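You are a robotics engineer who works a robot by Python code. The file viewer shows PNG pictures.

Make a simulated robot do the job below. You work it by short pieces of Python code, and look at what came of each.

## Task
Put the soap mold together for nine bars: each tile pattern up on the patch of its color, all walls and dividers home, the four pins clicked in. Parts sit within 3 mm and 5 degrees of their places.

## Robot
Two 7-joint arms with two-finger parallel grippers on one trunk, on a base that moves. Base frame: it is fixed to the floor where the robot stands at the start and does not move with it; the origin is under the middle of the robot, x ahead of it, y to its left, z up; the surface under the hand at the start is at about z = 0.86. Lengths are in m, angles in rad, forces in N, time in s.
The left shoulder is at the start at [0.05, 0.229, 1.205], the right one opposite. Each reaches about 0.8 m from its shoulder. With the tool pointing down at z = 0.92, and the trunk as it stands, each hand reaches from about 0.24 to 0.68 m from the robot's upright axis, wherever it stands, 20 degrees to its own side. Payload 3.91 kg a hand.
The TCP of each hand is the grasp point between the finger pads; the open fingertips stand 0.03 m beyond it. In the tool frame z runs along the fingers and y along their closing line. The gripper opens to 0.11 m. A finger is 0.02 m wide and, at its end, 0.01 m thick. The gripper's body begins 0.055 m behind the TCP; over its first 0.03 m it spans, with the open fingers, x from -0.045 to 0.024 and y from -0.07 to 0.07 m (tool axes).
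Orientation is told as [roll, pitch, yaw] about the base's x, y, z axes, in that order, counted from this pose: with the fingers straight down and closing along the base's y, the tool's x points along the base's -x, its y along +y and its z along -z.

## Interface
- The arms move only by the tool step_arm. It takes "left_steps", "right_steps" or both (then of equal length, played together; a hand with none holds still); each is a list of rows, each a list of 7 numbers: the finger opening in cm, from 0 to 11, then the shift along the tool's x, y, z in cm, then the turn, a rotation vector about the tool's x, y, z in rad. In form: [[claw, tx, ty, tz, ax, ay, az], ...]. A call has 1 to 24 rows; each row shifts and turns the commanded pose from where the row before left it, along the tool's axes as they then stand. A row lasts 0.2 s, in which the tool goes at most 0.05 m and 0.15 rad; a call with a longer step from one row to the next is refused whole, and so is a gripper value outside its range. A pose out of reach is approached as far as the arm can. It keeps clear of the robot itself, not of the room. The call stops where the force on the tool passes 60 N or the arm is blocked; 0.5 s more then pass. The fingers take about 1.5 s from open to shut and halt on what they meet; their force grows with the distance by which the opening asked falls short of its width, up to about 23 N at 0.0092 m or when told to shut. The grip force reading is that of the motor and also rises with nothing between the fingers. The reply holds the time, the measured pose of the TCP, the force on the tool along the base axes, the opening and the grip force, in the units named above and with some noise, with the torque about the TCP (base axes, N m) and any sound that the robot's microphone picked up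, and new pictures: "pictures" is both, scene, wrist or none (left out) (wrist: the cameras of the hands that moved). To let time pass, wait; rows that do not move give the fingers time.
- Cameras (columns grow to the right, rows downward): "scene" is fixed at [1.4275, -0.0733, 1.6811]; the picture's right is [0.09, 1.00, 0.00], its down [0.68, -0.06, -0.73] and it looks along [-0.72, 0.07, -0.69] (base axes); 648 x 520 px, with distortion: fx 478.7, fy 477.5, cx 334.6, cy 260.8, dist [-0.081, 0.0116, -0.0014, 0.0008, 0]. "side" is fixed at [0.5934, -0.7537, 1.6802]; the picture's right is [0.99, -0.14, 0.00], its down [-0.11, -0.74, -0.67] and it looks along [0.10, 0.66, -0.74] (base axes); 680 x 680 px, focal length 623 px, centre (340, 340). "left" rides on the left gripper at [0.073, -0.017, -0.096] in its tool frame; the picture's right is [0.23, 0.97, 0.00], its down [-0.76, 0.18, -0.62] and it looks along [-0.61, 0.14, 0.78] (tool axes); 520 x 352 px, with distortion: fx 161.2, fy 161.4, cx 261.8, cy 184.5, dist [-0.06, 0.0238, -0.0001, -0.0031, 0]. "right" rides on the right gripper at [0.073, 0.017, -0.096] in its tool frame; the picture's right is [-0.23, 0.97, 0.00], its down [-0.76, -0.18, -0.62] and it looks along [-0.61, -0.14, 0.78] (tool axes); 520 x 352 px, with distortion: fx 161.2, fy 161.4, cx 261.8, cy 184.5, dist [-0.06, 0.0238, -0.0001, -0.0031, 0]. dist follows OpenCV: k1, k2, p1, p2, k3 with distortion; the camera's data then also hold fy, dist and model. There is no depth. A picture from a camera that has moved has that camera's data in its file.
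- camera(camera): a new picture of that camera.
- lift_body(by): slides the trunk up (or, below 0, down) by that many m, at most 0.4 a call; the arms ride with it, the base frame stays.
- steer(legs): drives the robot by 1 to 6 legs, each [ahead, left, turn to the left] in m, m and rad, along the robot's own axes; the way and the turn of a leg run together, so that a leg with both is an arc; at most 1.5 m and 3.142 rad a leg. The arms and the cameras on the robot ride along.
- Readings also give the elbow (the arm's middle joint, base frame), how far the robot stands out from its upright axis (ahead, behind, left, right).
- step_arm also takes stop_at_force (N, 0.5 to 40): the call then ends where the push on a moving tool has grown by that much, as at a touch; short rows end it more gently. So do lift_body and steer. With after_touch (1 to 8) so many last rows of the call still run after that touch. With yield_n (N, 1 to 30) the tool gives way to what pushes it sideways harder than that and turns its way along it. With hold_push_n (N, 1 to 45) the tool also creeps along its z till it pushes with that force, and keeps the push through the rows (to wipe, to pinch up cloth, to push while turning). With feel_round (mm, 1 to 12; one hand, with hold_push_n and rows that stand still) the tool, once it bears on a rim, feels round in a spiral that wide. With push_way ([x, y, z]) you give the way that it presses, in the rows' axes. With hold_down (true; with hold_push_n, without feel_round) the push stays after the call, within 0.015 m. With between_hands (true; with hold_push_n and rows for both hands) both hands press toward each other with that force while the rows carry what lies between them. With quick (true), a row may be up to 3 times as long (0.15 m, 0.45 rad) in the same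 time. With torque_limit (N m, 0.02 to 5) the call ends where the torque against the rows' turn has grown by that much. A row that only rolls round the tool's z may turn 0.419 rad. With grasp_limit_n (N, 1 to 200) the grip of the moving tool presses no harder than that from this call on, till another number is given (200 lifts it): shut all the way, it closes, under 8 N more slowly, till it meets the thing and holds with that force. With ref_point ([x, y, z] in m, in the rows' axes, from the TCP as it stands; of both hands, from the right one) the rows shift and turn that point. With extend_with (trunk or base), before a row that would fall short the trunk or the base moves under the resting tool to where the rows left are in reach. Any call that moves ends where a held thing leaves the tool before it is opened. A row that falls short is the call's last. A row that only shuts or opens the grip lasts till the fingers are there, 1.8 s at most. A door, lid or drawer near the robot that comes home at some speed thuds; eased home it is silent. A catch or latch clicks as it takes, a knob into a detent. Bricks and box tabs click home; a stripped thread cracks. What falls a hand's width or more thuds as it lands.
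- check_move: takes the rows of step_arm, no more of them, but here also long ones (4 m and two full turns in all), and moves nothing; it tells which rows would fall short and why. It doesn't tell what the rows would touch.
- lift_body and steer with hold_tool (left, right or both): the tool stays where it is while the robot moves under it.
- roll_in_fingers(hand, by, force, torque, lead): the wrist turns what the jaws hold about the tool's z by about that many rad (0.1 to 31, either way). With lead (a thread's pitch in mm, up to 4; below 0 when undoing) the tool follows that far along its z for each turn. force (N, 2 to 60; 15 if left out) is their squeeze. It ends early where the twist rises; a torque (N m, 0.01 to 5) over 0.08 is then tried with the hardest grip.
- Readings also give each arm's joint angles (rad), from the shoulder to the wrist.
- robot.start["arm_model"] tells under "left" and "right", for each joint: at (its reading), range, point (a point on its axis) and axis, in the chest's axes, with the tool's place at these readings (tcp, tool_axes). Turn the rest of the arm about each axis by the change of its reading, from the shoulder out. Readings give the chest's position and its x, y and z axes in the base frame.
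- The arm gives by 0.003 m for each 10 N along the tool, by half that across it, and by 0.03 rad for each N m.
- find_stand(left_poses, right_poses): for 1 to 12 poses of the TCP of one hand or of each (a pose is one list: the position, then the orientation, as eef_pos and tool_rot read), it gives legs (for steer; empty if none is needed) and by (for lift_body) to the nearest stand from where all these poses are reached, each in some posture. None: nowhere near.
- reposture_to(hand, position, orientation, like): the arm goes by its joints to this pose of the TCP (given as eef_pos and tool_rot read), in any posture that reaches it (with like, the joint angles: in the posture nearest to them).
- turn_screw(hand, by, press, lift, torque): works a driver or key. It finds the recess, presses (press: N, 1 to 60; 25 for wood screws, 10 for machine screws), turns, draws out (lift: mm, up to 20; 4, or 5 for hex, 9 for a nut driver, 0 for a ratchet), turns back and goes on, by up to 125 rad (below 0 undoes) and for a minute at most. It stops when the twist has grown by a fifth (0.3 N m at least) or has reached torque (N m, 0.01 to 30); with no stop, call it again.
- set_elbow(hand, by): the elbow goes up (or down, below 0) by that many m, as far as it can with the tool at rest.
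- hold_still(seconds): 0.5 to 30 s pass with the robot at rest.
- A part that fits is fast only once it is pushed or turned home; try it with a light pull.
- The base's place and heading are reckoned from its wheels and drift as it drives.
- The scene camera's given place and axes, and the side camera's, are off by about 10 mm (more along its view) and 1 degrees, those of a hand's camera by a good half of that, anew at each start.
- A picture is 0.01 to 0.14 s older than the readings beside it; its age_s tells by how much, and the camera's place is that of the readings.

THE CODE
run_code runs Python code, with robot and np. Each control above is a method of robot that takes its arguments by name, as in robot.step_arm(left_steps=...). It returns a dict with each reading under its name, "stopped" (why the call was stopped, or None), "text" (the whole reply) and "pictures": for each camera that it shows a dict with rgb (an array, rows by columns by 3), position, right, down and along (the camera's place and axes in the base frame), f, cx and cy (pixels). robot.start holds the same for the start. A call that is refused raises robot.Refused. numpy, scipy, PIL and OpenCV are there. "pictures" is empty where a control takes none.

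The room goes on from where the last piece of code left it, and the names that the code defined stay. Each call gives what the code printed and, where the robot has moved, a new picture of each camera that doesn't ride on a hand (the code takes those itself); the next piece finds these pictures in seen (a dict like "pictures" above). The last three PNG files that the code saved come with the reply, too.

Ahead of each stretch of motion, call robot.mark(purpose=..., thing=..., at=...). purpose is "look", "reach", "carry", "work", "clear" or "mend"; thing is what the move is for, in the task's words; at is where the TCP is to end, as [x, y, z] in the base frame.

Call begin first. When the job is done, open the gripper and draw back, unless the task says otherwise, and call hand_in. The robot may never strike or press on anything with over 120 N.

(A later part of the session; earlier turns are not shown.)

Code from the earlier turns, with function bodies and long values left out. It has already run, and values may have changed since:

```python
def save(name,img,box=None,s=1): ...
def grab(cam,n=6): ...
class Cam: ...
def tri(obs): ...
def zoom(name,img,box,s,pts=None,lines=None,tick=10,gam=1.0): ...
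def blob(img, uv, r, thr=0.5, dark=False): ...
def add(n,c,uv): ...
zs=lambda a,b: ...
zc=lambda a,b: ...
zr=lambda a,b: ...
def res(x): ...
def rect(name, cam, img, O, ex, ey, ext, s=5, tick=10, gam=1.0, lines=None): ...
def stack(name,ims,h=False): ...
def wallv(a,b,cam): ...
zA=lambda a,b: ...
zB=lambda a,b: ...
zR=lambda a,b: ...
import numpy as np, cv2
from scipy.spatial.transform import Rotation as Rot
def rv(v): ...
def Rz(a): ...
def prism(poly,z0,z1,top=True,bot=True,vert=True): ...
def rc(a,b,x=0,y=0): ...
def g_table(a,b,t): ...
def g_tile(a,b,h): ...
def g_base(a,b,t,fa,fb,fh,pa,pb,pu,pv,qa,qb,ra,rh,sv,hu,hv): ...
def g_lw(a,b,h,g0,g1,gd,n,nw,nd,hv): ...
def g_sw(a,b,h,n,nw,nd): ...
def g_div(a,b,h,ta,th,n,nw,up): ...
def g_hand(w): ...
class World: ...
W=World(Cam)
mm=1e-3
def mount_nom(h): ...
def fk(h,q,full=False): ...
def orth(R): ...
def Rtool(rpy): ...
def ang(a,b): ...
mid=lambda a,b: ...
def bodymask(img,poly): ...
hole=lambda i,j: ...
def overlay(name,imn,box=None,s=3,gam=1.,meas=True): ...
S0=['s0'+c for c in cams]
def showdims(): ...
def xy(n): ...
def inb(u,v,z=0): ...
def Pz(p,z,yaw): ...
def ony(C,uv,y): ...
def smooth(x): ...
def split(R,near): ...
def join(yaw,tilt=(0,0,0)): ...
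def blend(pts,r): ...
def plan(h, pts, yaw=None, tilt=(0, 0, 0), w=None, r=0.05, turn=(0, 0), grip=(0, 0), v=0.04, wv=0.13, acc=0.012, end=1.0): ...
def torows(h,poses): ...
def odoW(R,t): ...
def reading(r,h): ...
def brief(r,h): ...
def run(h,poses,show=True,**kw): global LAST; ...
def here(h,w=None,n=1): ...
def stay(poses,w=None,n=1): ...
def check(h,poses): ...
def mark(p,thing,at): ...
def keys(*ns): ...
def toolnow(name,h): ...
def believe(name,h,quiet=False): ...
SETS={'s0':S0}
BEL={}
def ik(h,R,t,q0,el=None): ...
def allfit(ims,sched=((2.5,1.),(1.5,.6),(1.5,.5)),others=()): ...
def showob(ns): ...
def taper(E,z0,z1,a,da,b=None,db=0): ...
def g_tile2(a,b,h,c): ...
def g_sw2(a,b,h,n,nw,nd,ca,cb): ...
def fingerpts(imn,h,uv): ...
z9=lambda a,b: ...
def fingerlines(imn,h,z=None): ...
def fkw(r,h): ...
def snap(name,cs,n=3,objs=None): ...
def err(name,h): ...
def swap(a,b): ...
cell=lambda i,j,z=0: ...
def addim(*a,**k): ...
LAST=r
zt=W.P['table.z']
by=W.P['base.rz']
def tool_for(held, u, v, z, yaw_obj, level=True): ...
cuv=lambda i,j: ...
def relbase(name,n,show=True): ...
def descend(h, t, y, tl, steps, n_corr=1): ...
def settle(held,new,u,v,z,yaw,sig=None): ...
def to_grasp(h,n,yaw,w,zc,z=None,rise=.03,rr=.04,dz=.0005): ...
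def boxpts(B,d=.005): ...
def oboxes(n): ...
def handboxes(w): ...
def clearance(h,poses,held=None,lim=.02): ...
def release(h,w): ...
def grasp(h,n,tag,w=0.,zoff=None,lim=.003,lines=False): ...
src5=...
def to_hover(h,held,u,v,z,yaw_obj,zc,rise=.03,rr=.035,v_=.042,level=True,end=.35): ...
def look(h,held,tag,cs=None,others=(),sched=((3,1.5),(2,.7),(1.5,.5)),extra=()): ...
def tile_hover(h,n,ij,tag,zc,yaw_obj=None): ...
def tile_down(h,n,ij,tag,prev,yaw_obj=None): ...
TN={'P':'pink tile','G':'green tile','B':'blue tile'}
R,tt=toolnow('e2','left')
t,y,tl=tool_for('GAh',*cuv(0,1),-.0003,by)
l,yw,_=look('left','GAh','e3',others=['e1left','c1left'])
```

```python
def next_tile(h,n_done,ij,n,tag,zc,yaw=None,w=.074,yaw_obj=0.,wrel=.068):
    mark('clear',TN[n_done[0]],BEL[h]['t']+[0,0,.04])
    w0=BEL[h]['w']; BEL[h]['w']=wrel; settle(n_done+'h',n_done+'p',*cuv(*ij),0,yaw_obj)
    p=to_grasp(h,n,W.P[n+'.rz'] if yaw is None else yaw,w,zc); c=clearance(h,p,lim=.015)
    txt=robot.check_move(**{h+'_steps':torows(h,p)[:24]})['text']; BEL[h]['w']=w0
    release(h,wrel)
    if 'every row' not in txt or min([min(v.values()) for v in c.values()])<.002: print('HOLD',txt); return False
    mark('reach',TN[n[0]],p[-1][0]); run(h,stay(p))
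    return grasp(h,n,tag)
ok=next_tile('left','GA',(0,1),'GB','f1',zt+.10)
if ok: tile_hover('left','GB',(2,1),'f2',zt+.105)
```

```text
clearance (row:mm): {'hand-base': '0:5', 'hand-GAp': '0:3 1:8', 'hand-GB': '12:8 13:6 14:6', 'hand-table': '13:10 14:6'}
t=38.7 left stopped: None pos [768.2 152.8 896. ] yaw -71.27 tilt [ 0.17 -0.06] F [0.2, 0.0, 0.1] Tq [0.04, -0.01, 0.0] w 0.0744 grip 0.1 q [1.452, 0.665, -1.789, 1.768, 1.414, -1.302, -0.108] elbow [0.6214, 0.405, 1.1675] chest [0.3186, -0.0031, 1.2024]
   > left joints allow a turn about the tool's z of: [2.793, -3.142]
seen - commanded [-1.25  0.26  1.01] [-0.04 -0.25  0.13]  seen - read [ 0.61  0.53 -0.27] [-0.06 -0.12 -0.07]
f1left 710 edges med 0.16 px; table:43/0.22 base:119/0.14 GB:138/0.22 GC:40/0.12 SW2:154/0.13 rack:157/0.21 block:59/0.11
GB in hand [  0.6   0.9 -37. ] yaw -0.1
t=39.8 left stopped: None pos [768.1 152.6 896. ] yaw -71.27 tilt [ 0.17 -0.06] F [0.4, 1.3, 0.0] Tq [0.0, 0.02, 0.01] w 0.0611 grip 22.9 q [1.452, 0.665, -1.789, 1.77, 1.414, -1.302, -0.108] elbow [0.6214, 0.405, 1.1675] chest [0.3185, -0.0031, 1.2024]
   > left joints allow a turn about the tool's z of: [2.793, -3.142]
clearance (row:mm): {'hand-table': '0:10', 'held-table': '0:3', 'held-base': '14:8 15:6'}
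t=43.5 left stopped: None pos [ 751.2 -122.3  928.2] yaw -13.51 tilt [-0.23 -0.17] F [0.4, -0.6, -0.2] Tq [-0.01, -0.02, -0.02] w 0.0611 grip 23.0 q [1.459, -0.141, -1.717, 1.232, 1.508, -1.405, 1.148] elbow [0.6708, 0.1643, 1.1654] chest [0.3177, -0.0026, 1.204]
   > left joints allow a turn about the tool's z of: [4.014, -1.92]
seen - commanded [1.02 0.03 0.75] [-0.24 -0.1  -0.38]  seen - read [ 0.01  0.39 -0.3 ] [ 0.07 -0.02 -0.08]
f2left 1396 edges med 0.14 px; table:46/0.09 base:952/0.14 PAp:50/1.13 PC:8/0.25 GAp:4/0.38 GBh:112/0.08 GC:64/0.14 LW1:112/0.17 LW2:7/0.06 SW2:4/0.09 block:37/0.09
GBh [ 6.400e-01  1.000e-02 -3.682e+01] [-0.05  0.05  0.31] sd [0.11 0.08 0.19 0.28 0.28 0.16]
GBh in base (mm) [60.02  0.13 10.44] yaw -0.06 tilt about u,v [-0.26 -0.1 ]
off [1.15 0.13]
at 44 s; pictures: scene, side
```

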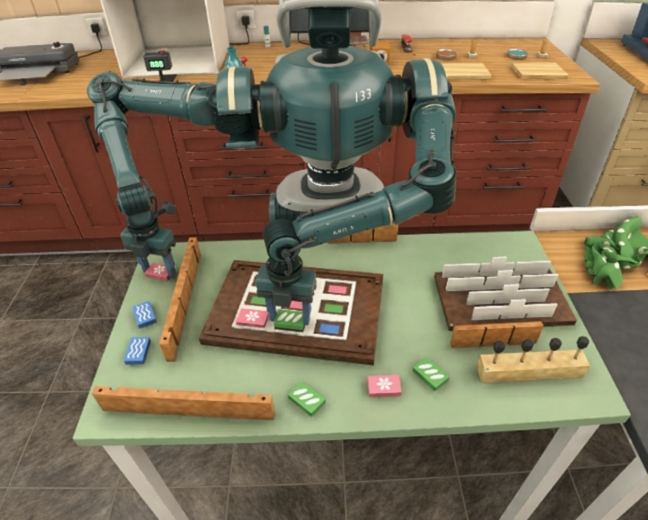

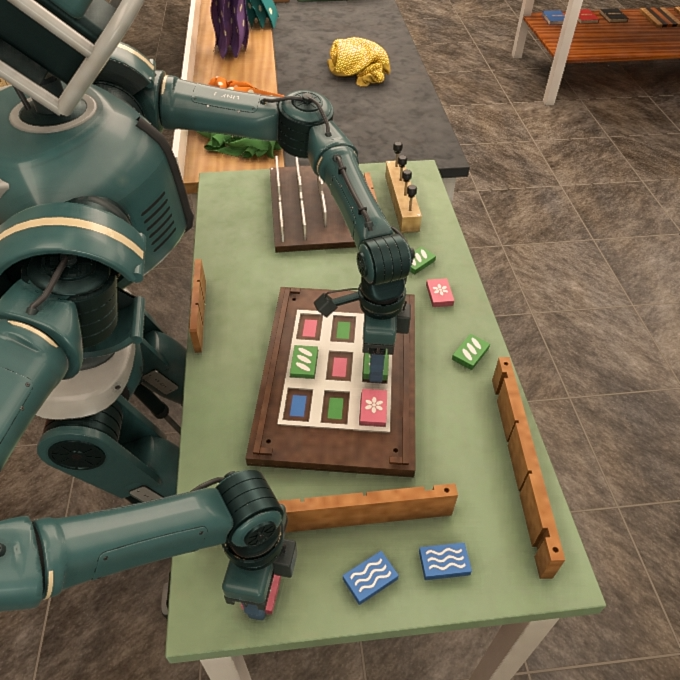

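```python
src6=r'''
def nudge(tag,h,g=1.):
    R,t=toolnow(tag,h); b=BEL[h]; e=t-b['t']; b['t']=b['t']+e*[g,g,1]
    b['R']=rv(g*Rot.from_matrix(R@b['R'].T).as_rotvec())@b['R']; b['yaw']=split(b['R'],b['yaw'])[0]
def tile_down(h,n,ij,prev,yaw_obj=None):
    yo=by if yaw_obj is None else yaw_obj; hd=n+'h'; oth=[prev+h]; cur=prev
    l=relbase(cur,hd,False)[0]
    if abs(l[:2]-cuv(*ij)).max()>.0005:
        nudge(cur,h,.85); t,y,tl=tool_for(hd,*cuv(*ij),.006,yo)
        run(h,stay(descend(h,t,y,tl,[2,2]),n=1),show=False); cur=prev+'b'
        l,_,_=look(h,hd,cur,others=oth); print('off',((l[:2]-cuv(*ij))*1e3).round(2))
        st=[.4,.6,1,1.2,1.2,1,.5]
    else: st=[1.5,2,2,1.5,1.5,1,.5]
    nudge(cur,h,.7); t,y,tl=tool_for(hd,*cuv(*ij),-.0003,yo)
    r=run(h,stay(descend(h,t,y,tl,st),n=2),stop_at_force=4); tag=prev+'c'
    l,_,_=look(h,hd,tag,others=oth); print('off',((l[:2]-cuv(*ij))*1e3).round(2))
    return l[2]<.0012 and not r['stopped']
'''
exec(src6)
ok=tile_down('left','GB',(2,1),'f2'); print(ok)
if ok:
    ok=next_tile('left','GB',(2,1),'GC','g1',zt+.10)
    if ok: tile_hover('left','GC',(1,2),'g2',zt+.105)
```

```text
seen - commanded [-0.61 -0.02  0.73] [ 0.25 -0.13  0.42]  seen - read [ 0.35 -1.02 -1.23] [ 0.1  -0.02 -0.18]
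f2bleft 1326 edges med 0.15 px; table:43/0.12 base:918/0.15 PAp:45/1.09 PC:8/0.14 GAp:11/0.41 GBh:78/0.08 GC:60/0.12 LW1:100/0.25 LW2:12/0.07 SW2:7/0.12 block:44/0.10
GBh [  0.66   0.   -36.88] [-0.06 -0.03  0.32] sd [0.09 0.06 0.15 0.26 0.21 0.14]
GBh in base (mm) [5.834e+01 2.000e-02 6.670e+00] yaw 0.43 tilt about u,v [ 0.22 -0.1 ]
off [-0.53  0.02]
t=46.2 left stopped: None pos [ 750.  -121.4  918.2] yaw -13.51 tilt [0.   0.23] F [0.7, -0.6, 2.9] Tq [0.02, -0.1, 0.04] w 0.0611 grip 22.6 q [1.438, -0.15, -1.728, 1.213, 1.497, -1.4, 1.143] elbow [0.6708, 0.1608, 1.1612] chest [0.3175, -0.0026, 1.204]
   > left joints allow a turn about the tool's z of: [4.014, -1.92]
seen - commanded [-0.19  0.    0.11] [ 0.25  0.21 -0.03]  seen - read [ 0.1  -0.32 -0.65] [ 0.14 -0.04 -0.11]
f2cleft 1281 edges med 0.16 px; table:40/0.14 base:940/0.16 PAp:50/1.08 PC:4/0.13 GAp:4/0.27 GBh:50/0.08 GC:62/0.11 LW1:90/0.25 LW2:7/0.07 SW2:1/0.13 block:33/0.05
GBh [ 6.100e-01 -2.000e-02 -3.678e+01] [-0.18  0.11  0.22] sd [0.1  0.07 0.17 0.27 0.23 0.14]
GBh in base (mm) [58.46  0.06 -0.09] yaw -0.13 tilt about u,v [0.01 0.37]
off [-0.4   0.06]
True
clearance (row:mm): {'hand-base': '0:6', 'hand-PAp': '0:9 1:13', 'hand-GBp': '0:3 1:8', 'hand-GC': '12:8 13:6 14:6', 'hand-table': '13:10 14:6'}
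t=50.2 left stopped: None pos [890.3 154.6 892.2] yaw -56.26 tilt [-0.4 -0. ] F [-1.2, -0.3, 0.5] Tq [-0.02, 0.02, 0.0] w 0.0736 grip 0.0 q [1.388, 0.403, -1.679, 1.119, 1.501, -1.339, -0.25] elbow [0.6548, 0.3323, 1.1538] chest [0.3184, -0.0034, 1.2085]
   > left joints allow a turn about the tool's z of: [2.618, -3.142]
seen - commanded [-0.67  1.1  -2.7 ] [-0.17  0.15 -0.24]  seen - read [ 0.66 -0.88 -0.27] [ 0.   -0.16  0.03]
g1left 616 edges med 0.13 px; table:64/0.12 base:207/0.09 PC:22/0.11 GC:145/0.21 SW2:8/0.35 block:170/0.13
GC in hand [  1.3   0.1 -33.3] yaw 0.2
t=51.3 left stopped: None pos [890.3 154.7 892.2] yaw -56.26 tilt [-0.4 -0. ] F [0.5, 0.0, -0.7] Tq [0.03, -0.01, -0.03] w 0.0613 grip 23.1 q [1.388, 0.403, -1.679, 1.121, 1.501, -1.337, -0.25] elbow [0.6548, 0.3323, 1.1538] chest [0.3184, -0.0034, 1.2085]
   > left joints allow a turn about the tool's z of: [2.618, -3.142]
clearance (row:mm): {'hand-table': '0:9', 'held-table': '0:6', 'held-base': '13:8 14:6', 'hand-base': '13:11 14:9'}
t=54.8 left stopped: None pos [708.7 -26.  922.6] yaw -13.34 tilt [-0.    0.17] F [0.6, 0.5, -0.1] Tq [0.03, 0.01, -0.02] w 0.0613 grip 22.6 q [1.45, 0.185, -1.733, 1.698, 1.431, -1.405, 1.3] elbow [0.6749, 0.2662, 1.1654] chest [0.3193, -0.0032, 1.2043]
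   > left joints allow a turn about the tool's z of: [4.189, -1.745]
seen - commanded [-0.84 -0.56 -1.5 ] [ 0.1   0.15 -0.19]  seen - read [ 1.76 -0.75 -0.59] [ 0.08 -0.03 -0.1 ]
g2left 1436 edges med 0.15 px; base:830/0.15 PAp:78/0.62 GAp:101/0.10 GBp:22/0.37 GCh:78/0.09 LW1:7/0.27 LW2:7/0.10 SW2:131/0.11 rack:96/0.14 block:86/0.15
GCh [ 1.530e+00 -1.000e-02 -3.349e+01] [0.07 0.02 0.13] sd [0.12 0.07 0.18 0.28 0.28 0.18]
GCh in base (mm) [-0.53 83.31  7.81] yaw -0.06 tilt about u,v [0.13 0.2 ]
off [-0.53 -0.71]
at 55 s; pictures: scene, side
```

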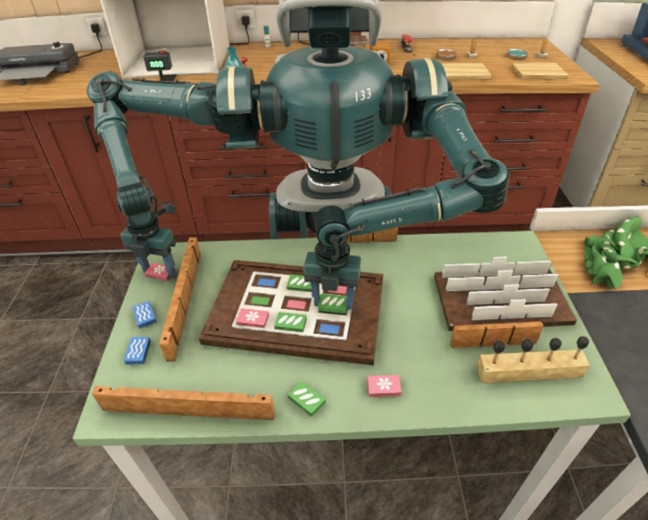

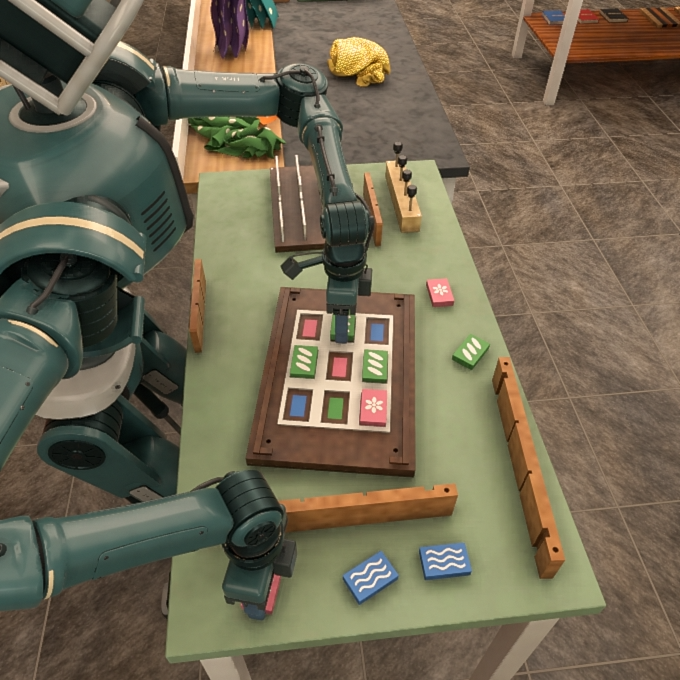

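```python
s=snap('g2s',['side','scene'])
for n in['PAp','GAp','GBp']:
    for k,sg in(('z',.003),('rx',.08),('ry',.08),('x',.003),('y',.003)): W.prior[n+'.'+k]=(W.P[n+'.'+k],sg)
W.fit(['f2left','f2bleft','g2left']+s,keys('PAp','GAp','GBp'),((3,2),(2,1),(1.5,.5)))
showob(['PAp','GAp','GBp'])
overlay('a.png','f2left',(60,60,330,220),6)
overlay('b.png','g2sside',(270,330,410,440),10)
overlay('c.png','g2sscene',(220,265,320,340),12)
```

```text
PAp [ 59.69 -83.48  -0.09] [-0.16  0.1   0.14] sd [0.06 0.07 0.07 0.1  0.14 0.09]
GAp [-58.76  -0.13  -0.17] [-0.15 -0.64  0.23] sd [0.09 0.05 0.09 0.13 0.31 0.1 ]
GBp [58.15  0.18 -0.27] [-0.21  0.77  0.05] sd [0.22 0.1  0.14 0.28 0.48 0.38]
at 55 s; pictures: a.png, b.png, c.png
```

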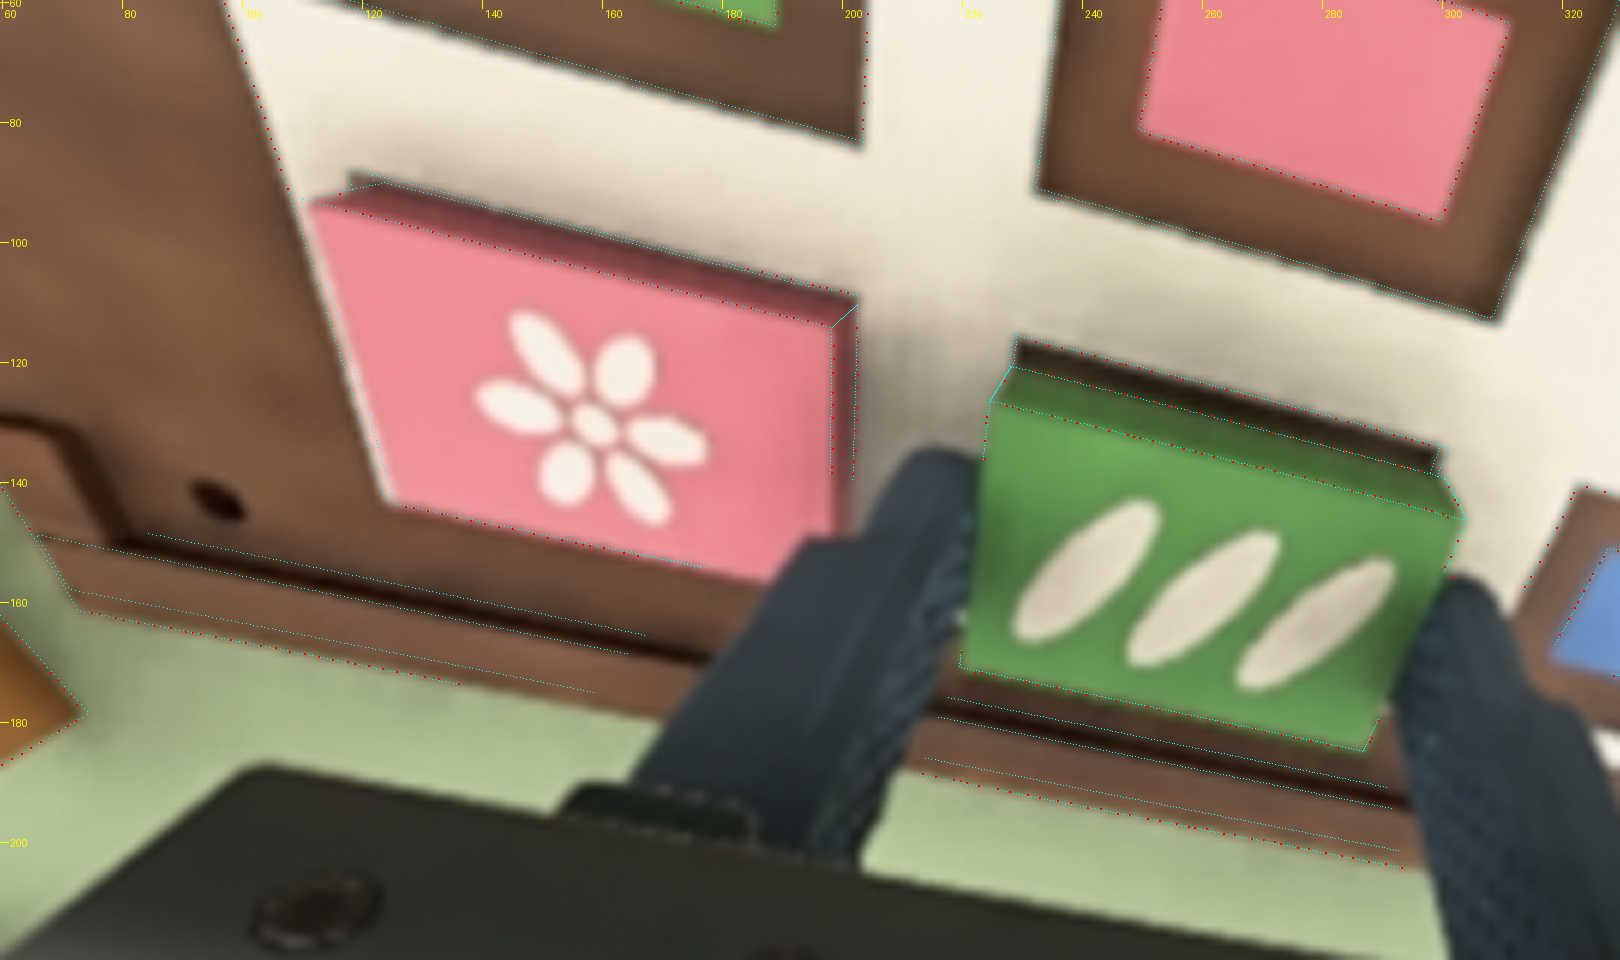

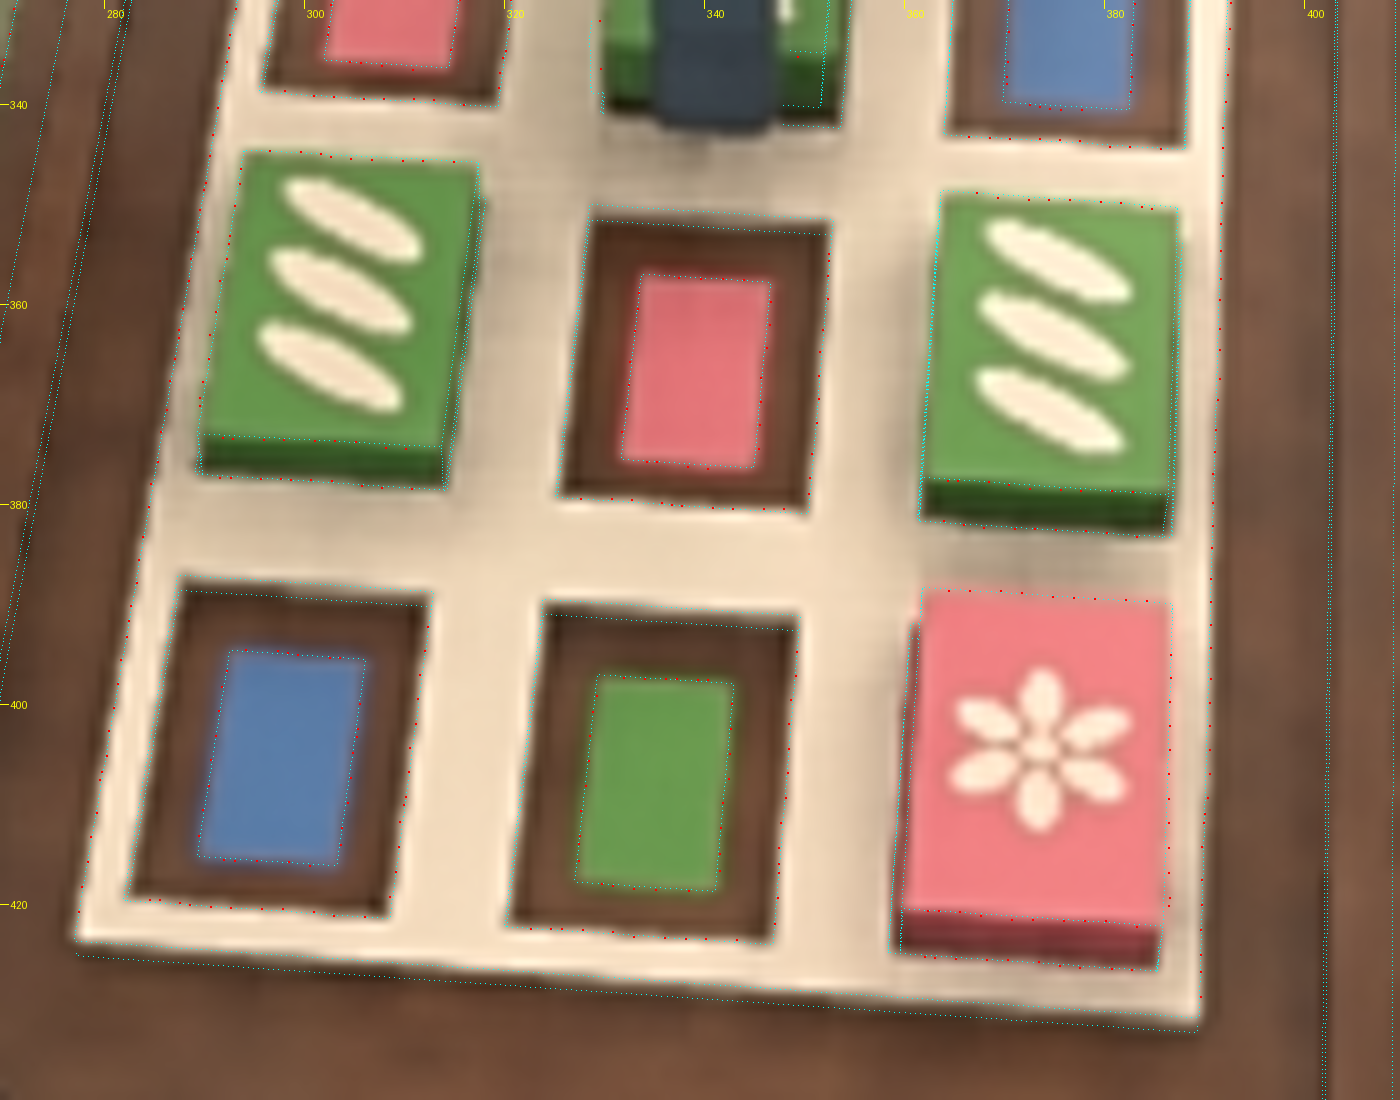

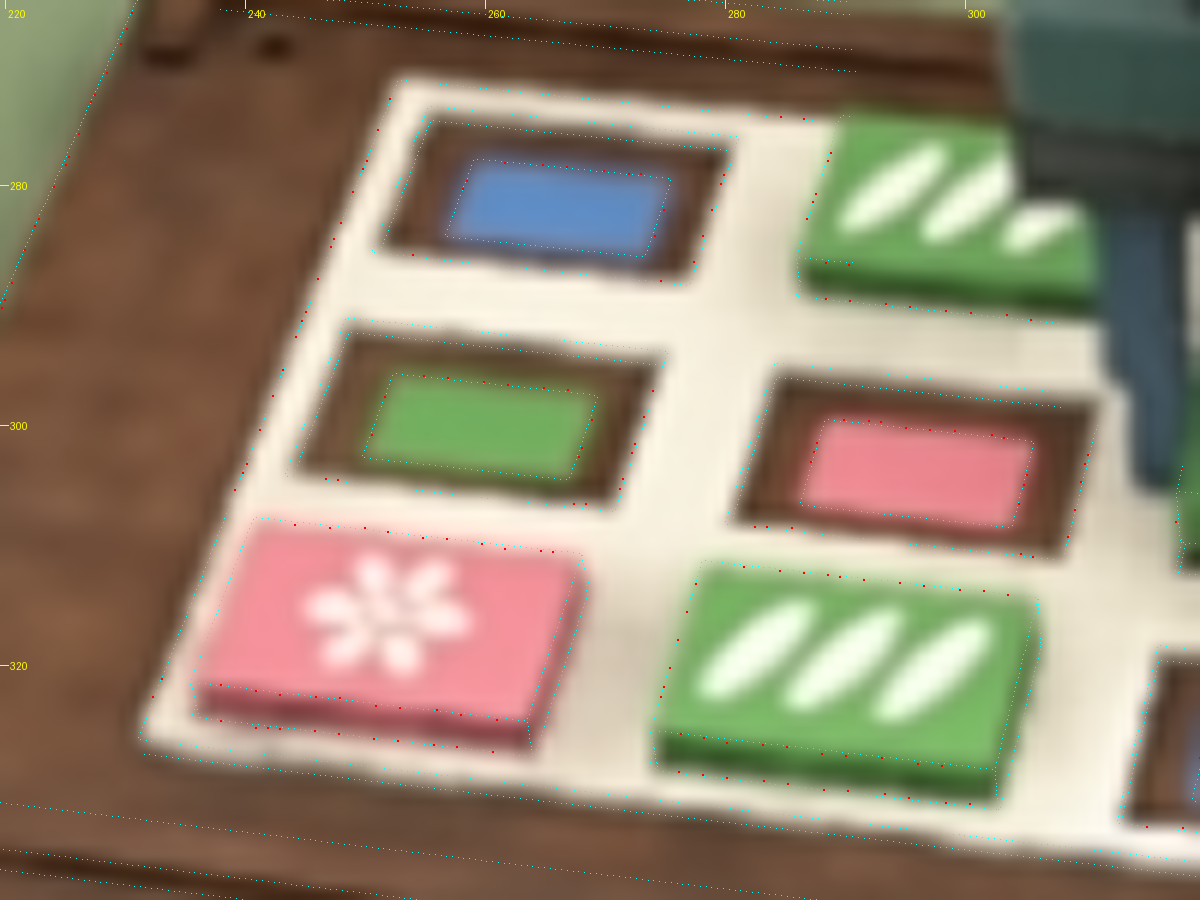

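```python
src7=r'''
def err(name,h,log=True):
    R,t=toolnow(name,h); b=BEL[h]; e=t-b['t']; er=Rot.from_matrix(R@b['R'].T).as_rotvec()
    print('seen - commanded',(e*1e3).round(2),np.degrees(er).round(2),' seen - read',(W.v(name+'.'+h)[:3]*1e3).round(2),np.degrees(W.v(name+'.'+h)[3:]).round(2))
    if log and np.linalg.norm(LAST[h+'_wrist_force'])<3.5: ERR[h][name]=np.r_[e,er]+ACC[h]
    return e,er
def shift(h,d):
    b=BEL[h]; b['t']=b['t']+d[:3]; b['R']=rv(d[3:])@b['R']; b['yaw']=split(b['R'],b['yaw'])[0]; ACC[h]=ACC[h]+d
def emean(h): return np.mean(list(ERR[h].values())[-12:],0)
def nudge(tag,h,g=.6):
    R,t=toolnow(tag,h); b=BEL[h]; e=np.r_[t-b['t'],Rot.from_matrix(R@b['R'].T).as_rotvec()]+ACC[h]
    m=emean(h); shift(h,m+g*(e-m)-ACC[h])
def unnudge(h): shift(h,emean(h)-ACC[h])
def tile_down(h,n,ij,prev,yaw_obj=None):
    yo=by if yaw_obj is None else yaw_obj; hd=n+'h'; oth=[prev+h]; cur=prev
    l=relbase(cur,hd,False)[0]; zend=max(-.0003,.0345+W.P[hd+'.z']-.0003)
    if abs(l[:2]-cuv(*ij)).max()>.0005:
        nudge(cur,h,.6); t,y,tl=tool_for(hd,*cuv(*ij),.006,yo)
        run(h,stay(descend(h,t,y,tl,[2,2]),n=1),show=False); cur=prev+'b'
        l,_,_=look(h,hd,cur,others=oth); print('off',((l[:2]-cuv(*ij))*1e3).round(2))
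        st=[.4,.6,1,1.2,1.2,1,.5]
    else: st=[1.5,2,2,1.5,1.5,1,.5]
    nudge(cur,h,.7); t,y,tl=tool_for(hd,*cuv(*ij),zend,yo)
    r=run(h,stay(descend(h,t,y,tl,st),n=2),stop_at_force=4); tag=prev+'c'
    l,yw,_=look(h,hd,tag,others=oth); print('off',((l[:2]-cuv(*ij))*1e3).round(2)); PL[n]=(l[0],l[1],0,yw)
    return l[2]<.002 and not r['stopped']
def next_tile(h,n_done,ij,n,tag,zc,yaw=None,w=.074,wrel=.068):
    mark('clear',TN[n_done[0]],BEL[h]['t']+[0,0,.04])
    settle(n_done+'h',n_done+'p',*PL[n_done]); release(h,wrel); unnudge(h)
    p=to_grasp(h,n,W.P[n+'.rz'] if yaw is None else yaw,w,zc,dz=.001); c=clearance(h,p,lim=.015)
    txt=robot.check_move(**{h+'_steps':torows(h,p)[:24]})['text']
    if 'every row' not in txt or min([min(v.values()) for v in c.values()])<.002: print('HOLD',txt); return False
    mark('reach',TN[n[0]],p[-1][0]); run(h,stay(p))
    return grasp(h,n,tag)
'''
exec(src7); PL={}
z3=[0,0,0]
ACC={'left':np.r_[np.array([1.63,-.58,1.93])*mm,np.radians([0,-.15,.1])],'right':np.r_[np.array([.77,-.54,1.23])*mm,z3]}
ERR={'left':{i:np.r_[np.array(v)*mm,np.radians([-.03,-.08,.05])] for i,v in enumerate([(1.08,-1.36,.77),(1.23,-.34,.35),(1.49,-.76,.35),(-.06,-.34,1.46),(2.21,-.57,1.2),(1.45,-.59,1.93),(.96,.52,-.77),(.79,-1.14,.43)])},
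'right':{i:np.r_[np.array(v)*mm,z3] for i,v in enumerate([(.27,-.74,1.23),(1.03,-.37,1.3),(1.23,.26,.44)])}}
ok=tile_down('left','GC',(1,2),'g2'); print(ok)
if ok:
    ok=next_tile('left','GC',(1,2),'PC','h1',zt+.10)
    if ok: tile_hover('left','PC',(0,2),'h2',zt+.105)
```

```text
seen - commanded [0.41 0.19 0.31] [ 0.1   0.18 -0.05]  seen - read [0.86 0.65 0.25] [ 0.09  0.06 -0.03]
g2bleft 1474 edges med 0.15 px; base:849/0.16 PAp:78/0.07 GAp:101/0.28 GBp:23/0.07 GCh:108/0.14 LW1:3/0.26 LW2:5/0.24 SW2:124/0.11 rack:95/0.17 block:88/0.15
GCh [  1.63   0.05 -33.58] [ 0.22 -0.14  0.24] sd [0.09 0.06 0.14 0.26 0.21 0.14]
GCh in base (mm) [ 0.34 84.39  6.22] yaw 0.06 tilt about u,v [0.27 0.06]
off [0.34 0.37]
t=57.5 left stopped: None pos [711.5 -25.5 916.4] yaw -13.34 tilt [-0.    0.17] F [-0.5, 0.0, -1.1] Tq [-0.01, 0.01, 0.01] w 0.0613 grip 22.5 q [1.44, 0.185, -1.74, 1.693, 1.419, -1.396, 1.297] elbow [0.6728, 0.2691, 1.1605] chest [0.3192, -0.0032, 1.2043]
   > left joints allow a turn about the tool's z of: [4.189, -1.745]
seen - commanded [0.   0.4  0.53] [0.1  0.16 0.05]  seen - read [-0.16 -0.22 -0.84] [ 0.07 -0.   -0.1 ]
g2cleft 1421 edges med 0.13 px; base:837/0.15 PAp:74/0.08 GAp:103/0.13 GBp:12/0.07 GCh:77/0.10 LW2:6/0.11 SW2:131/0.08 rack:95/0.14 block:86/0.15
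GCh [  1.51   0.05 -33.44] [0.19 0.03 0.19] sd [0.1  0.06 0.14 0.25 0.21 0.14]
GCh in base (mm) [-0.31 84.45  1.38] yaw 0.00 tilt about u,v [0.25 0.21]
off [-0.31  0.43]
True
clearance (row:mm): {'hand-base': '0:3 1:14', 'hand-GCp': '0:3 1:5', 'hand-PC': '10:7 11:6 12:6', 'hand-table': '11:10 12:6'}
t=61.2 left stopped: None pos [909.6  56.5 894.9] yaw -2.34 tilt [-0.11  0.11] F [0.0, -0.4, 0.9] Tq [-0.02, -0.01, 0.01] w 0.0736 grip 0.0 q [1.403, 0.091, -1.695, 0.819, 1.546, -1.358, 0.698] elbow [0.6711, 0.2353, 1.1481] chest [0.3188, -0.0032, 1.2031]
   > left joints allow a turn about the tool's z of: [3.665, -2.269]
seen - commanded [-0.9  -0.09  0.05] [-0.    0.19  0.13]  seen - read [ 0.29 -0.62  0.34] [ 0.14 -0.03 -0.04]
h1left 582 edges med 0.15 px; table:78/0.18 base:107/0.18 PC:138/0.06 GD:134/0.26 LW2:11/0.21 SW2:6/0.52 block:108/0.12
PC in hand [  1.    0.1 -36.6] yaw -0.1
t=62.3 left stopped: None pos [909.6  56.5 894.9] yaw -2.34 tilt [-0.11  0.06] F [-0.1, 0.8, 0.3] Tq [0.01, 0.01, -0.02] w 0.0611 grip 23.0 q [1.403, 0.093, -1.695, 0.819, 1.545, -1.356, 0.698] elbow [0.6711, 0.2353, 1.1481] chest [0.3188, -0.0031, 1.2032]
   > left joints allow a turn about the tool's z of: [3.665, -2.269]
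clearance (row:mm): {'hand-table': '0:10', 'held-table': '0:3', 'held-base': '13:8 14:6'}
t=65.8 left stopped: None pos [655.9 -11.9 924.9] yaw -12.94 tilt [0.   0.06] F [-0.4, 0.2, 0.5] Tq [-0.01, 0.02, -0.02] w 0.0611 grip 22.6 q [1.464, 0.23, -1.763, 1.927, 1.396, -1.408, 1.491] elbow [0.6685, 0.2775, 1.1693] chest [0.3186, -0.0027, 1.2051]
   > left joints allow a turn about the tool's z of: [4.363, -1.571]
seen - commanded [ 0.39 -0.11 -1.53] [0.2  0.07 0.08]  seen - read [-0.73 -1.16  0.2 ] [ 0.13  0.01 -0.12]
h2left 1212 edges med 0.14 px; base:708/0.16 PAp:4/0.13 PCh:110/0.08 GAp:97/0.17 GCp:36/0.13 LW1:26/0.14 LW2:3/0.13 SW2:58/0.14 rack:145/0.13 block:25/0.13
PCh [  1.22   0.08 -35.84] [-0.02 -0.04 -0.11] sd [0.12 0.08 0.22 0.3  0.28 0.17]
PCh in base (mm) [-58.34  84.2    8.68] yaw -0.03 tilt about u,v [0.16 0.08]
off [0.53 0.18]
at 66 s; pictures: scene, side
```

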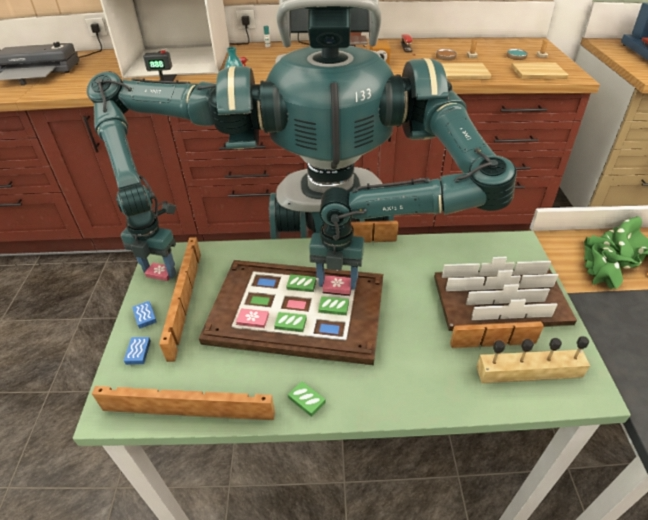

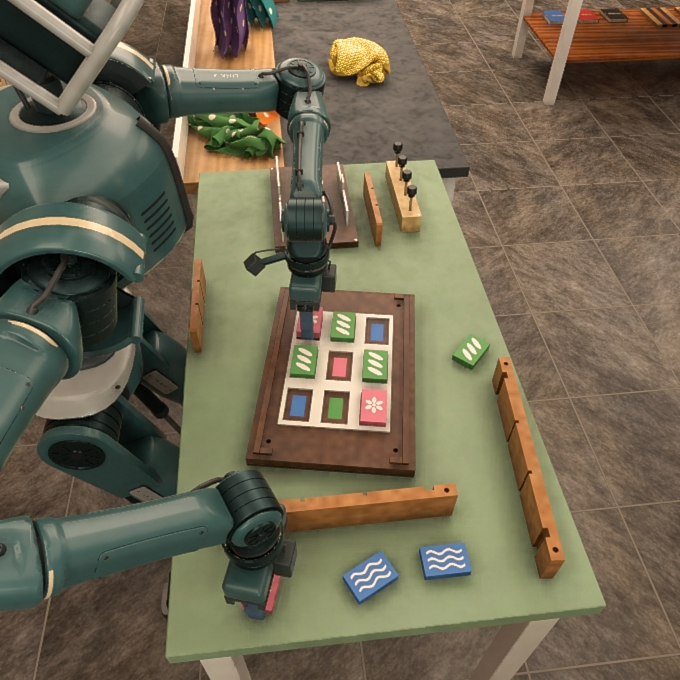

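```python
ok=tile_down('left','PC',(0,2),'h2'); print(ok)
if ok:
    mark('clear','pink tile',BEL['left']['t']+[0,0,.04])
    settle('PCh','PCp',*PL['PC']); release('left',.068); unnudge('left')
    b=BEL['left']['t']; g=np.array([*xy('SW2'),zt+.135])
    p=plan('left',[[b[0],b[1],zt+.15],[g[0]-.02,g[1]-.04,zt+.15],g],W.P['SW2.rz']+np.pi,w=.03,r=.05,turn=(.03,0),grip=(.04,0),v=.042)
    clearance('left',p); check('left',p)
    mark('reach','short wall',g); r=run('left',p)
    s=snap('i1',['left','side','scene']); W.fit(s,keys('i1.left')); err('i1','left')
    overlay('a.png','i1left',None,3)
```

```text
seen - commanded [-0.1  -0.02  0.34] [-0.31  0.04 -0.03]  seen - read [ 0.95 -1.5  -0.14] [ 0.14 -0.02 -0.09]
h2bleft 1027 edges med 0.13 px; base:560/0.13 PAp:2/0.05 PCh:80/0.10 GAp:96/0.16 GCp:38/0.09 LW1:28/0.14 LW2:3/0.03 SW2:59/0.10 rack:137/0.16 block:24/0.18
PCh [ 1.230e+00  3.000e-02 -3.594e+01] [-0.02  0.02 -0.15] sd [0.09 0.06 0.16 0.27 0.22 0.14]
PCh in base (mm) [-58.93  83.72   6.25] yaw -0.07 tilt about u,v [-0.34 -0.01]
off [-0.06 -0.3 ]
t=68.6 left stopped: None pos [654.  -11.7 917.1] yaw -12.94 tilt [ 0.06 -0.  ] F [0.2, 0.5, 1.4] Tq [-0.01, 0.05, 0.02] w 0.0611 grip 23.0 q [1.447, 0.23, -1.775, 1.92, 1.377, -1.396, 1.489] elbow [0.6719, 0.2837, 1.1629] chest [0.3185, -0.0027, 1.2051]
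   > left joints allow a turn about the tool's z of: [4.538, -1.571]
seen - commanded [0.44 0.52 0.21] [ 0.1   0.07 -0.07]  seen - read [ 0.68 -0.69 -0.39] [ 0.08  0.05 -0.17]
h2cleft 1154 edges med 0.16 px; base:689/0.19 PAp:6/0.07 PCh:76/0.10 GAp:94/0.24 GCp:45/0.14 LW1:12/0.12 LW2:1/0.09 SW2:84/0.12 rack:126/0.11 block:21/0.16
PCh [ 1.230e+00  3.000e-02 -3.599e+01] [-0.03  0.13 -0.13] sd [0.1  0.06 0.16 0.27 0.22 0.14]
PCh in base (mm) [-58.61  84.68  -0.14] yaw -0.06 tilt about u,v [0.05 0.22]
off [0.25 0.66]
True
clearance (row:mm): {'hand-base': '0:5 1:18', 'hand-PCp': '0:3 1:8', 'hand-GAp': '0:9 1:12'}
18 rows: every row is in reach
t=73.3 left stopped: None pos [825.5 303.8 993.6] yaw 87.61 tilt [ 0.23 -0.06] F [0.0, 0.6, 0.8] Tq [0.04, 0.0, 0.03] w 0.0311 grip 0.1 q [1.559, 0.93, -1.632, 1.574, 1.564, -1.506, 2.173] elbow [0.5649, 0.464, 1.2027] chest [0.3182, -0.0025, 1.2075]
   > left joints allow a turn about the tool's z of: [5.061, -0.698]
seen - commanded [ 0.3  -1.52 -0.79] [0.06 0.29 0.05]  seen - read [ 1.38 -1.52 -0.69] [0.03 0.05 0.04]
at 73 s; pictures: scene, side, a.png
```

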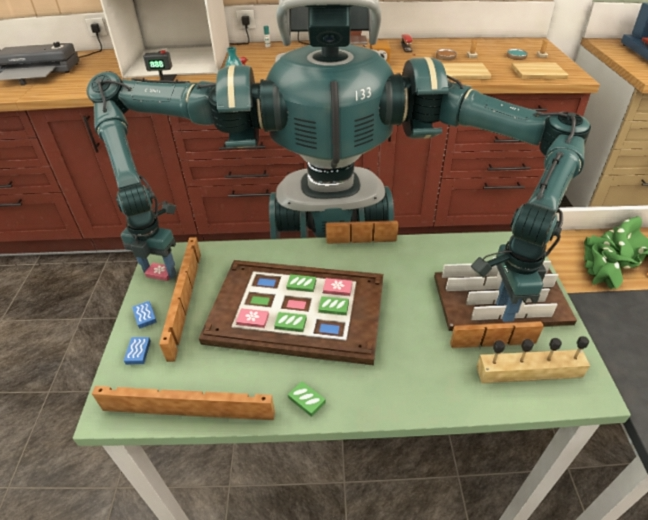

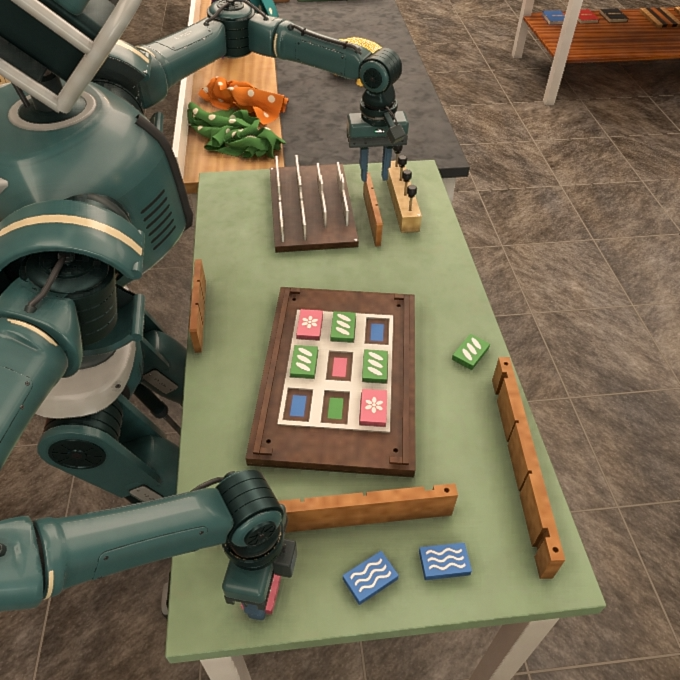

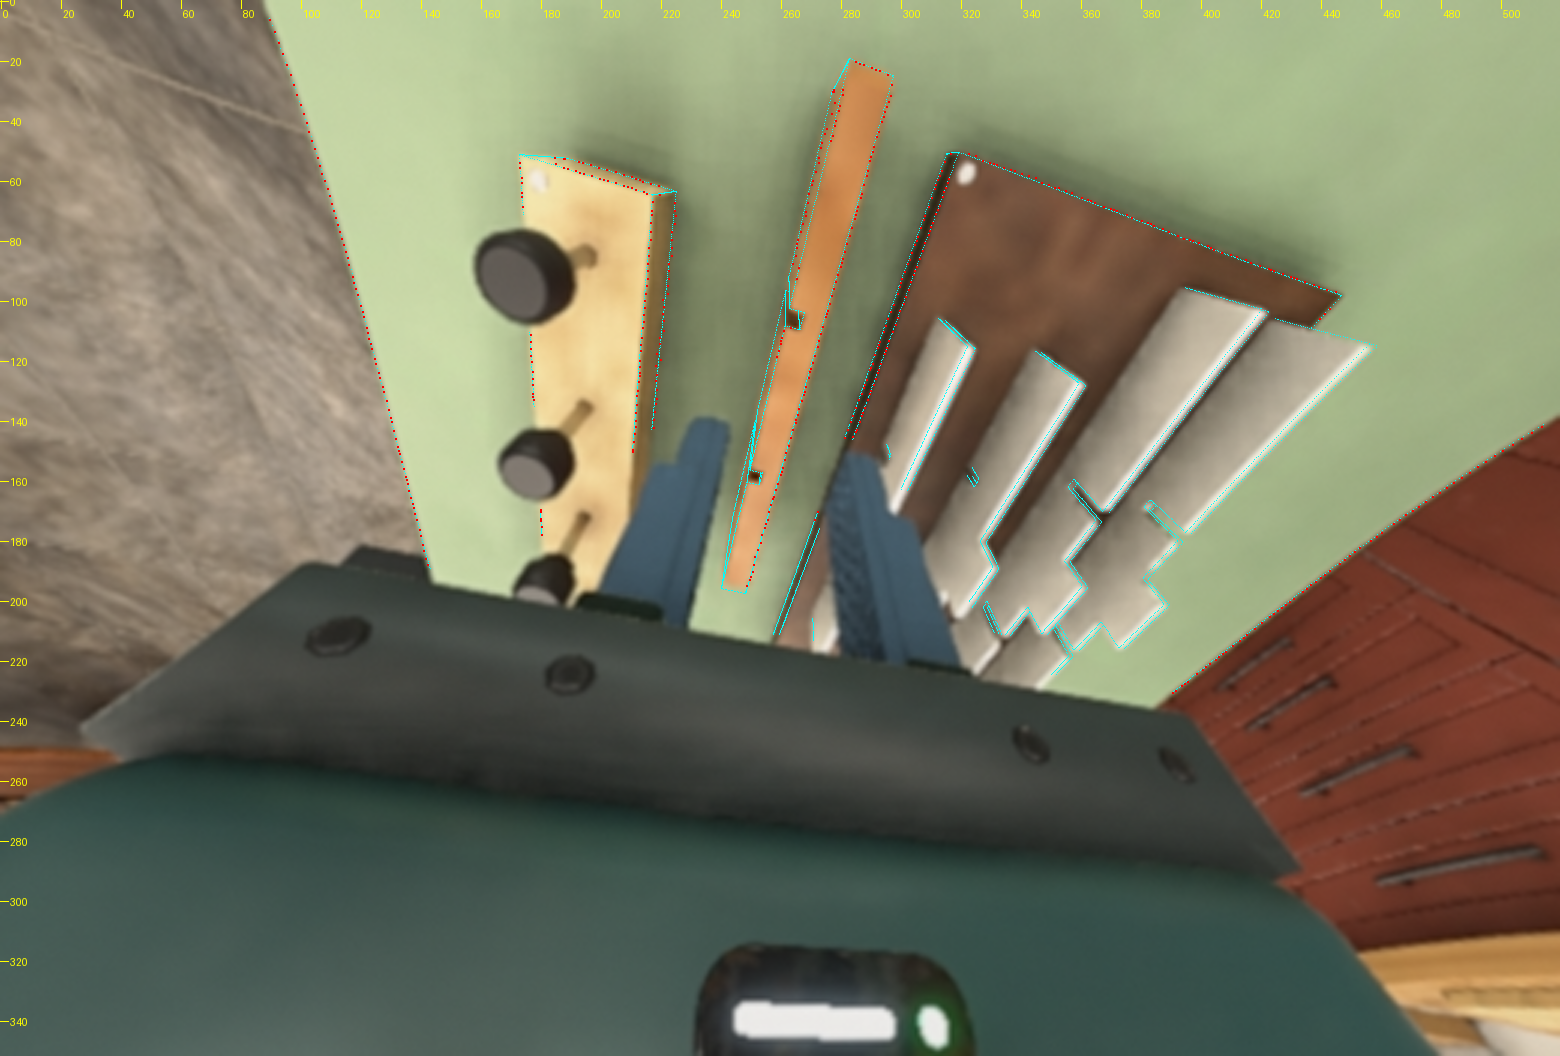

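```python
KEEP=S0+['a1right','b1left','b1right','b2left']+SETS['c1']+['c2right','d1right','e1left','f1left','f2left','g1left','g2left','h1left','h2left']+SETS['i1']
allfit(KEEP,((2,.7),(1.5,.5)))
showdims(); showob(['table','base','odo1','cam.right','cam.left','PAp','GAp','GBp','GCp','PCp'])
zt=W.P['table.z']; by=W.P['base.rz']
unnudge('right')
p=to_hover('right','PBh',*cuv(1,1),.0095,by,zt+.125); check('right',p); clearance('right',p,'PBh')
```

```text
fit 26s
T.a=278.68(0.17) T.b=524.08(0.32) T.t=30.50(0.20) t.a=19.82(0.02) t.b=30.79(0.02) t.h=13.92(0.03) B.a=124.91(0.08) B.b=184.95(0.12) B.t=20.31(0.06) B.fa=85.81(0.06) B.fb=123.37(0.08) B.fh=4.08(0.02) B.pa=20.73(0.02) B.pb=31.74(0.02) B.pu=58.91(0.04) B.pv=83.96(0.05) B.qa=10.93(0.01) B.qb=19.98(0.02) B.ra=105.00(2.00) B.rh=6.00(2.00) B.sv=167.00(2.00) B.hu=95.60(0.15) B.hv=153.14(0.17) L.a=166.70(0.11) L.b=8.86(0.02) L.h=60.08(0.05) L.g0=123.28(0.09) L.g1=136.50(0.10) L.gd=6.54(0.04) L.n=41.97(0.04) L.nw=2.74(0.04) L.nd=5.01(0.11) S.a=92.03(0.10) S.b=5.83(0.02) S.h=60.19(0.06) S.n=29.86(0.15) DL.a=127.81(0.22) DS.a=90.22(0.32) D.b=1.50(0.04) D.h=55.50(0.26) D.ta=15.82(0.08) D.th=17.94(0.15) D.nw=2.40(0.16) R.a=84.90(0.07) R.b=142.49(0.11) R.h=16.11(0.05) K.a=20.02(0.03) K.b=105.09(0.09) K.h=40.28(0.05) P.h=96.96(1.45) P.c=8.54(1.45) F.x=8.97(0.26) F.z=28.68(0.59) t.c=0.15(0.02) S.ca=-0.19(0.11) S.cb=0.02(0.04)
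table [718.4    3.31 858.65] [ 0.    0.   -2.45] sd [0.34 0.34 0.44 0.   0.   0.05]
base [ 693.31 -107.99  880.63] [  0.    0.  -13.2] sd [0.37 0.35 0.43 0.   0.   0.05]
odo1 [6.8  4.17 0.  ] [ 0.    0.   -0.13] sd [0.34 0.45 0.   0.   0.   0.03]
cam.right [  2.53   4.85 -11.89] [ 0.31 -0.61  0.04] sd [0.29 0.25 0.46 0.02 0.03 0.05]
cam.left [-8.38  2.8   3.3 ] [ 0.35 -0.26 -1.47] sd [0.21 0.18 0.43 0.02 0.02 0.04]
PAp [ 5.966e+01 -8.340e+01 -1.000e-02] [-0.11  0.05  0.07] sd [0.07 0.09 0.08 0.1  0.15 0.11]
GAp [-58.88  -0.07   0.09] [0.1  0.13 0.23] sd [0.07 0.06 0.09 0.12 0.21 0.08]
GBp [58.16  0.19 -0.11] [-0.13  0.68  0.01] sd [0.22 0.1  0.14 0.28 0.47 0.38]
GCp [-0.31 84.26  0.  ] [0.   0.   0.19] sd [0.1  0.11 0.   0.   0.   0.28]
PCp [-59.05  84.49   0.  ] [0.   0.   0.09] sd [0.17 0.16 0.   0.   0.   0.46]
19 rows: every row is in reach
clearance (row:mm): {'hand-table': '0:9', 'held-table': '0:3 1:16', 'held-base': '16:15 17:8 18:5', 'hand-GCp': '16:17 17:14 18:13', 'held-GAp': '16:20 17:19 18:19', 'held-GBp': '16:19 17:19 18:19', 'hand-base': '17:14 18:11'}
at 73 s; pictures: scene, side
```

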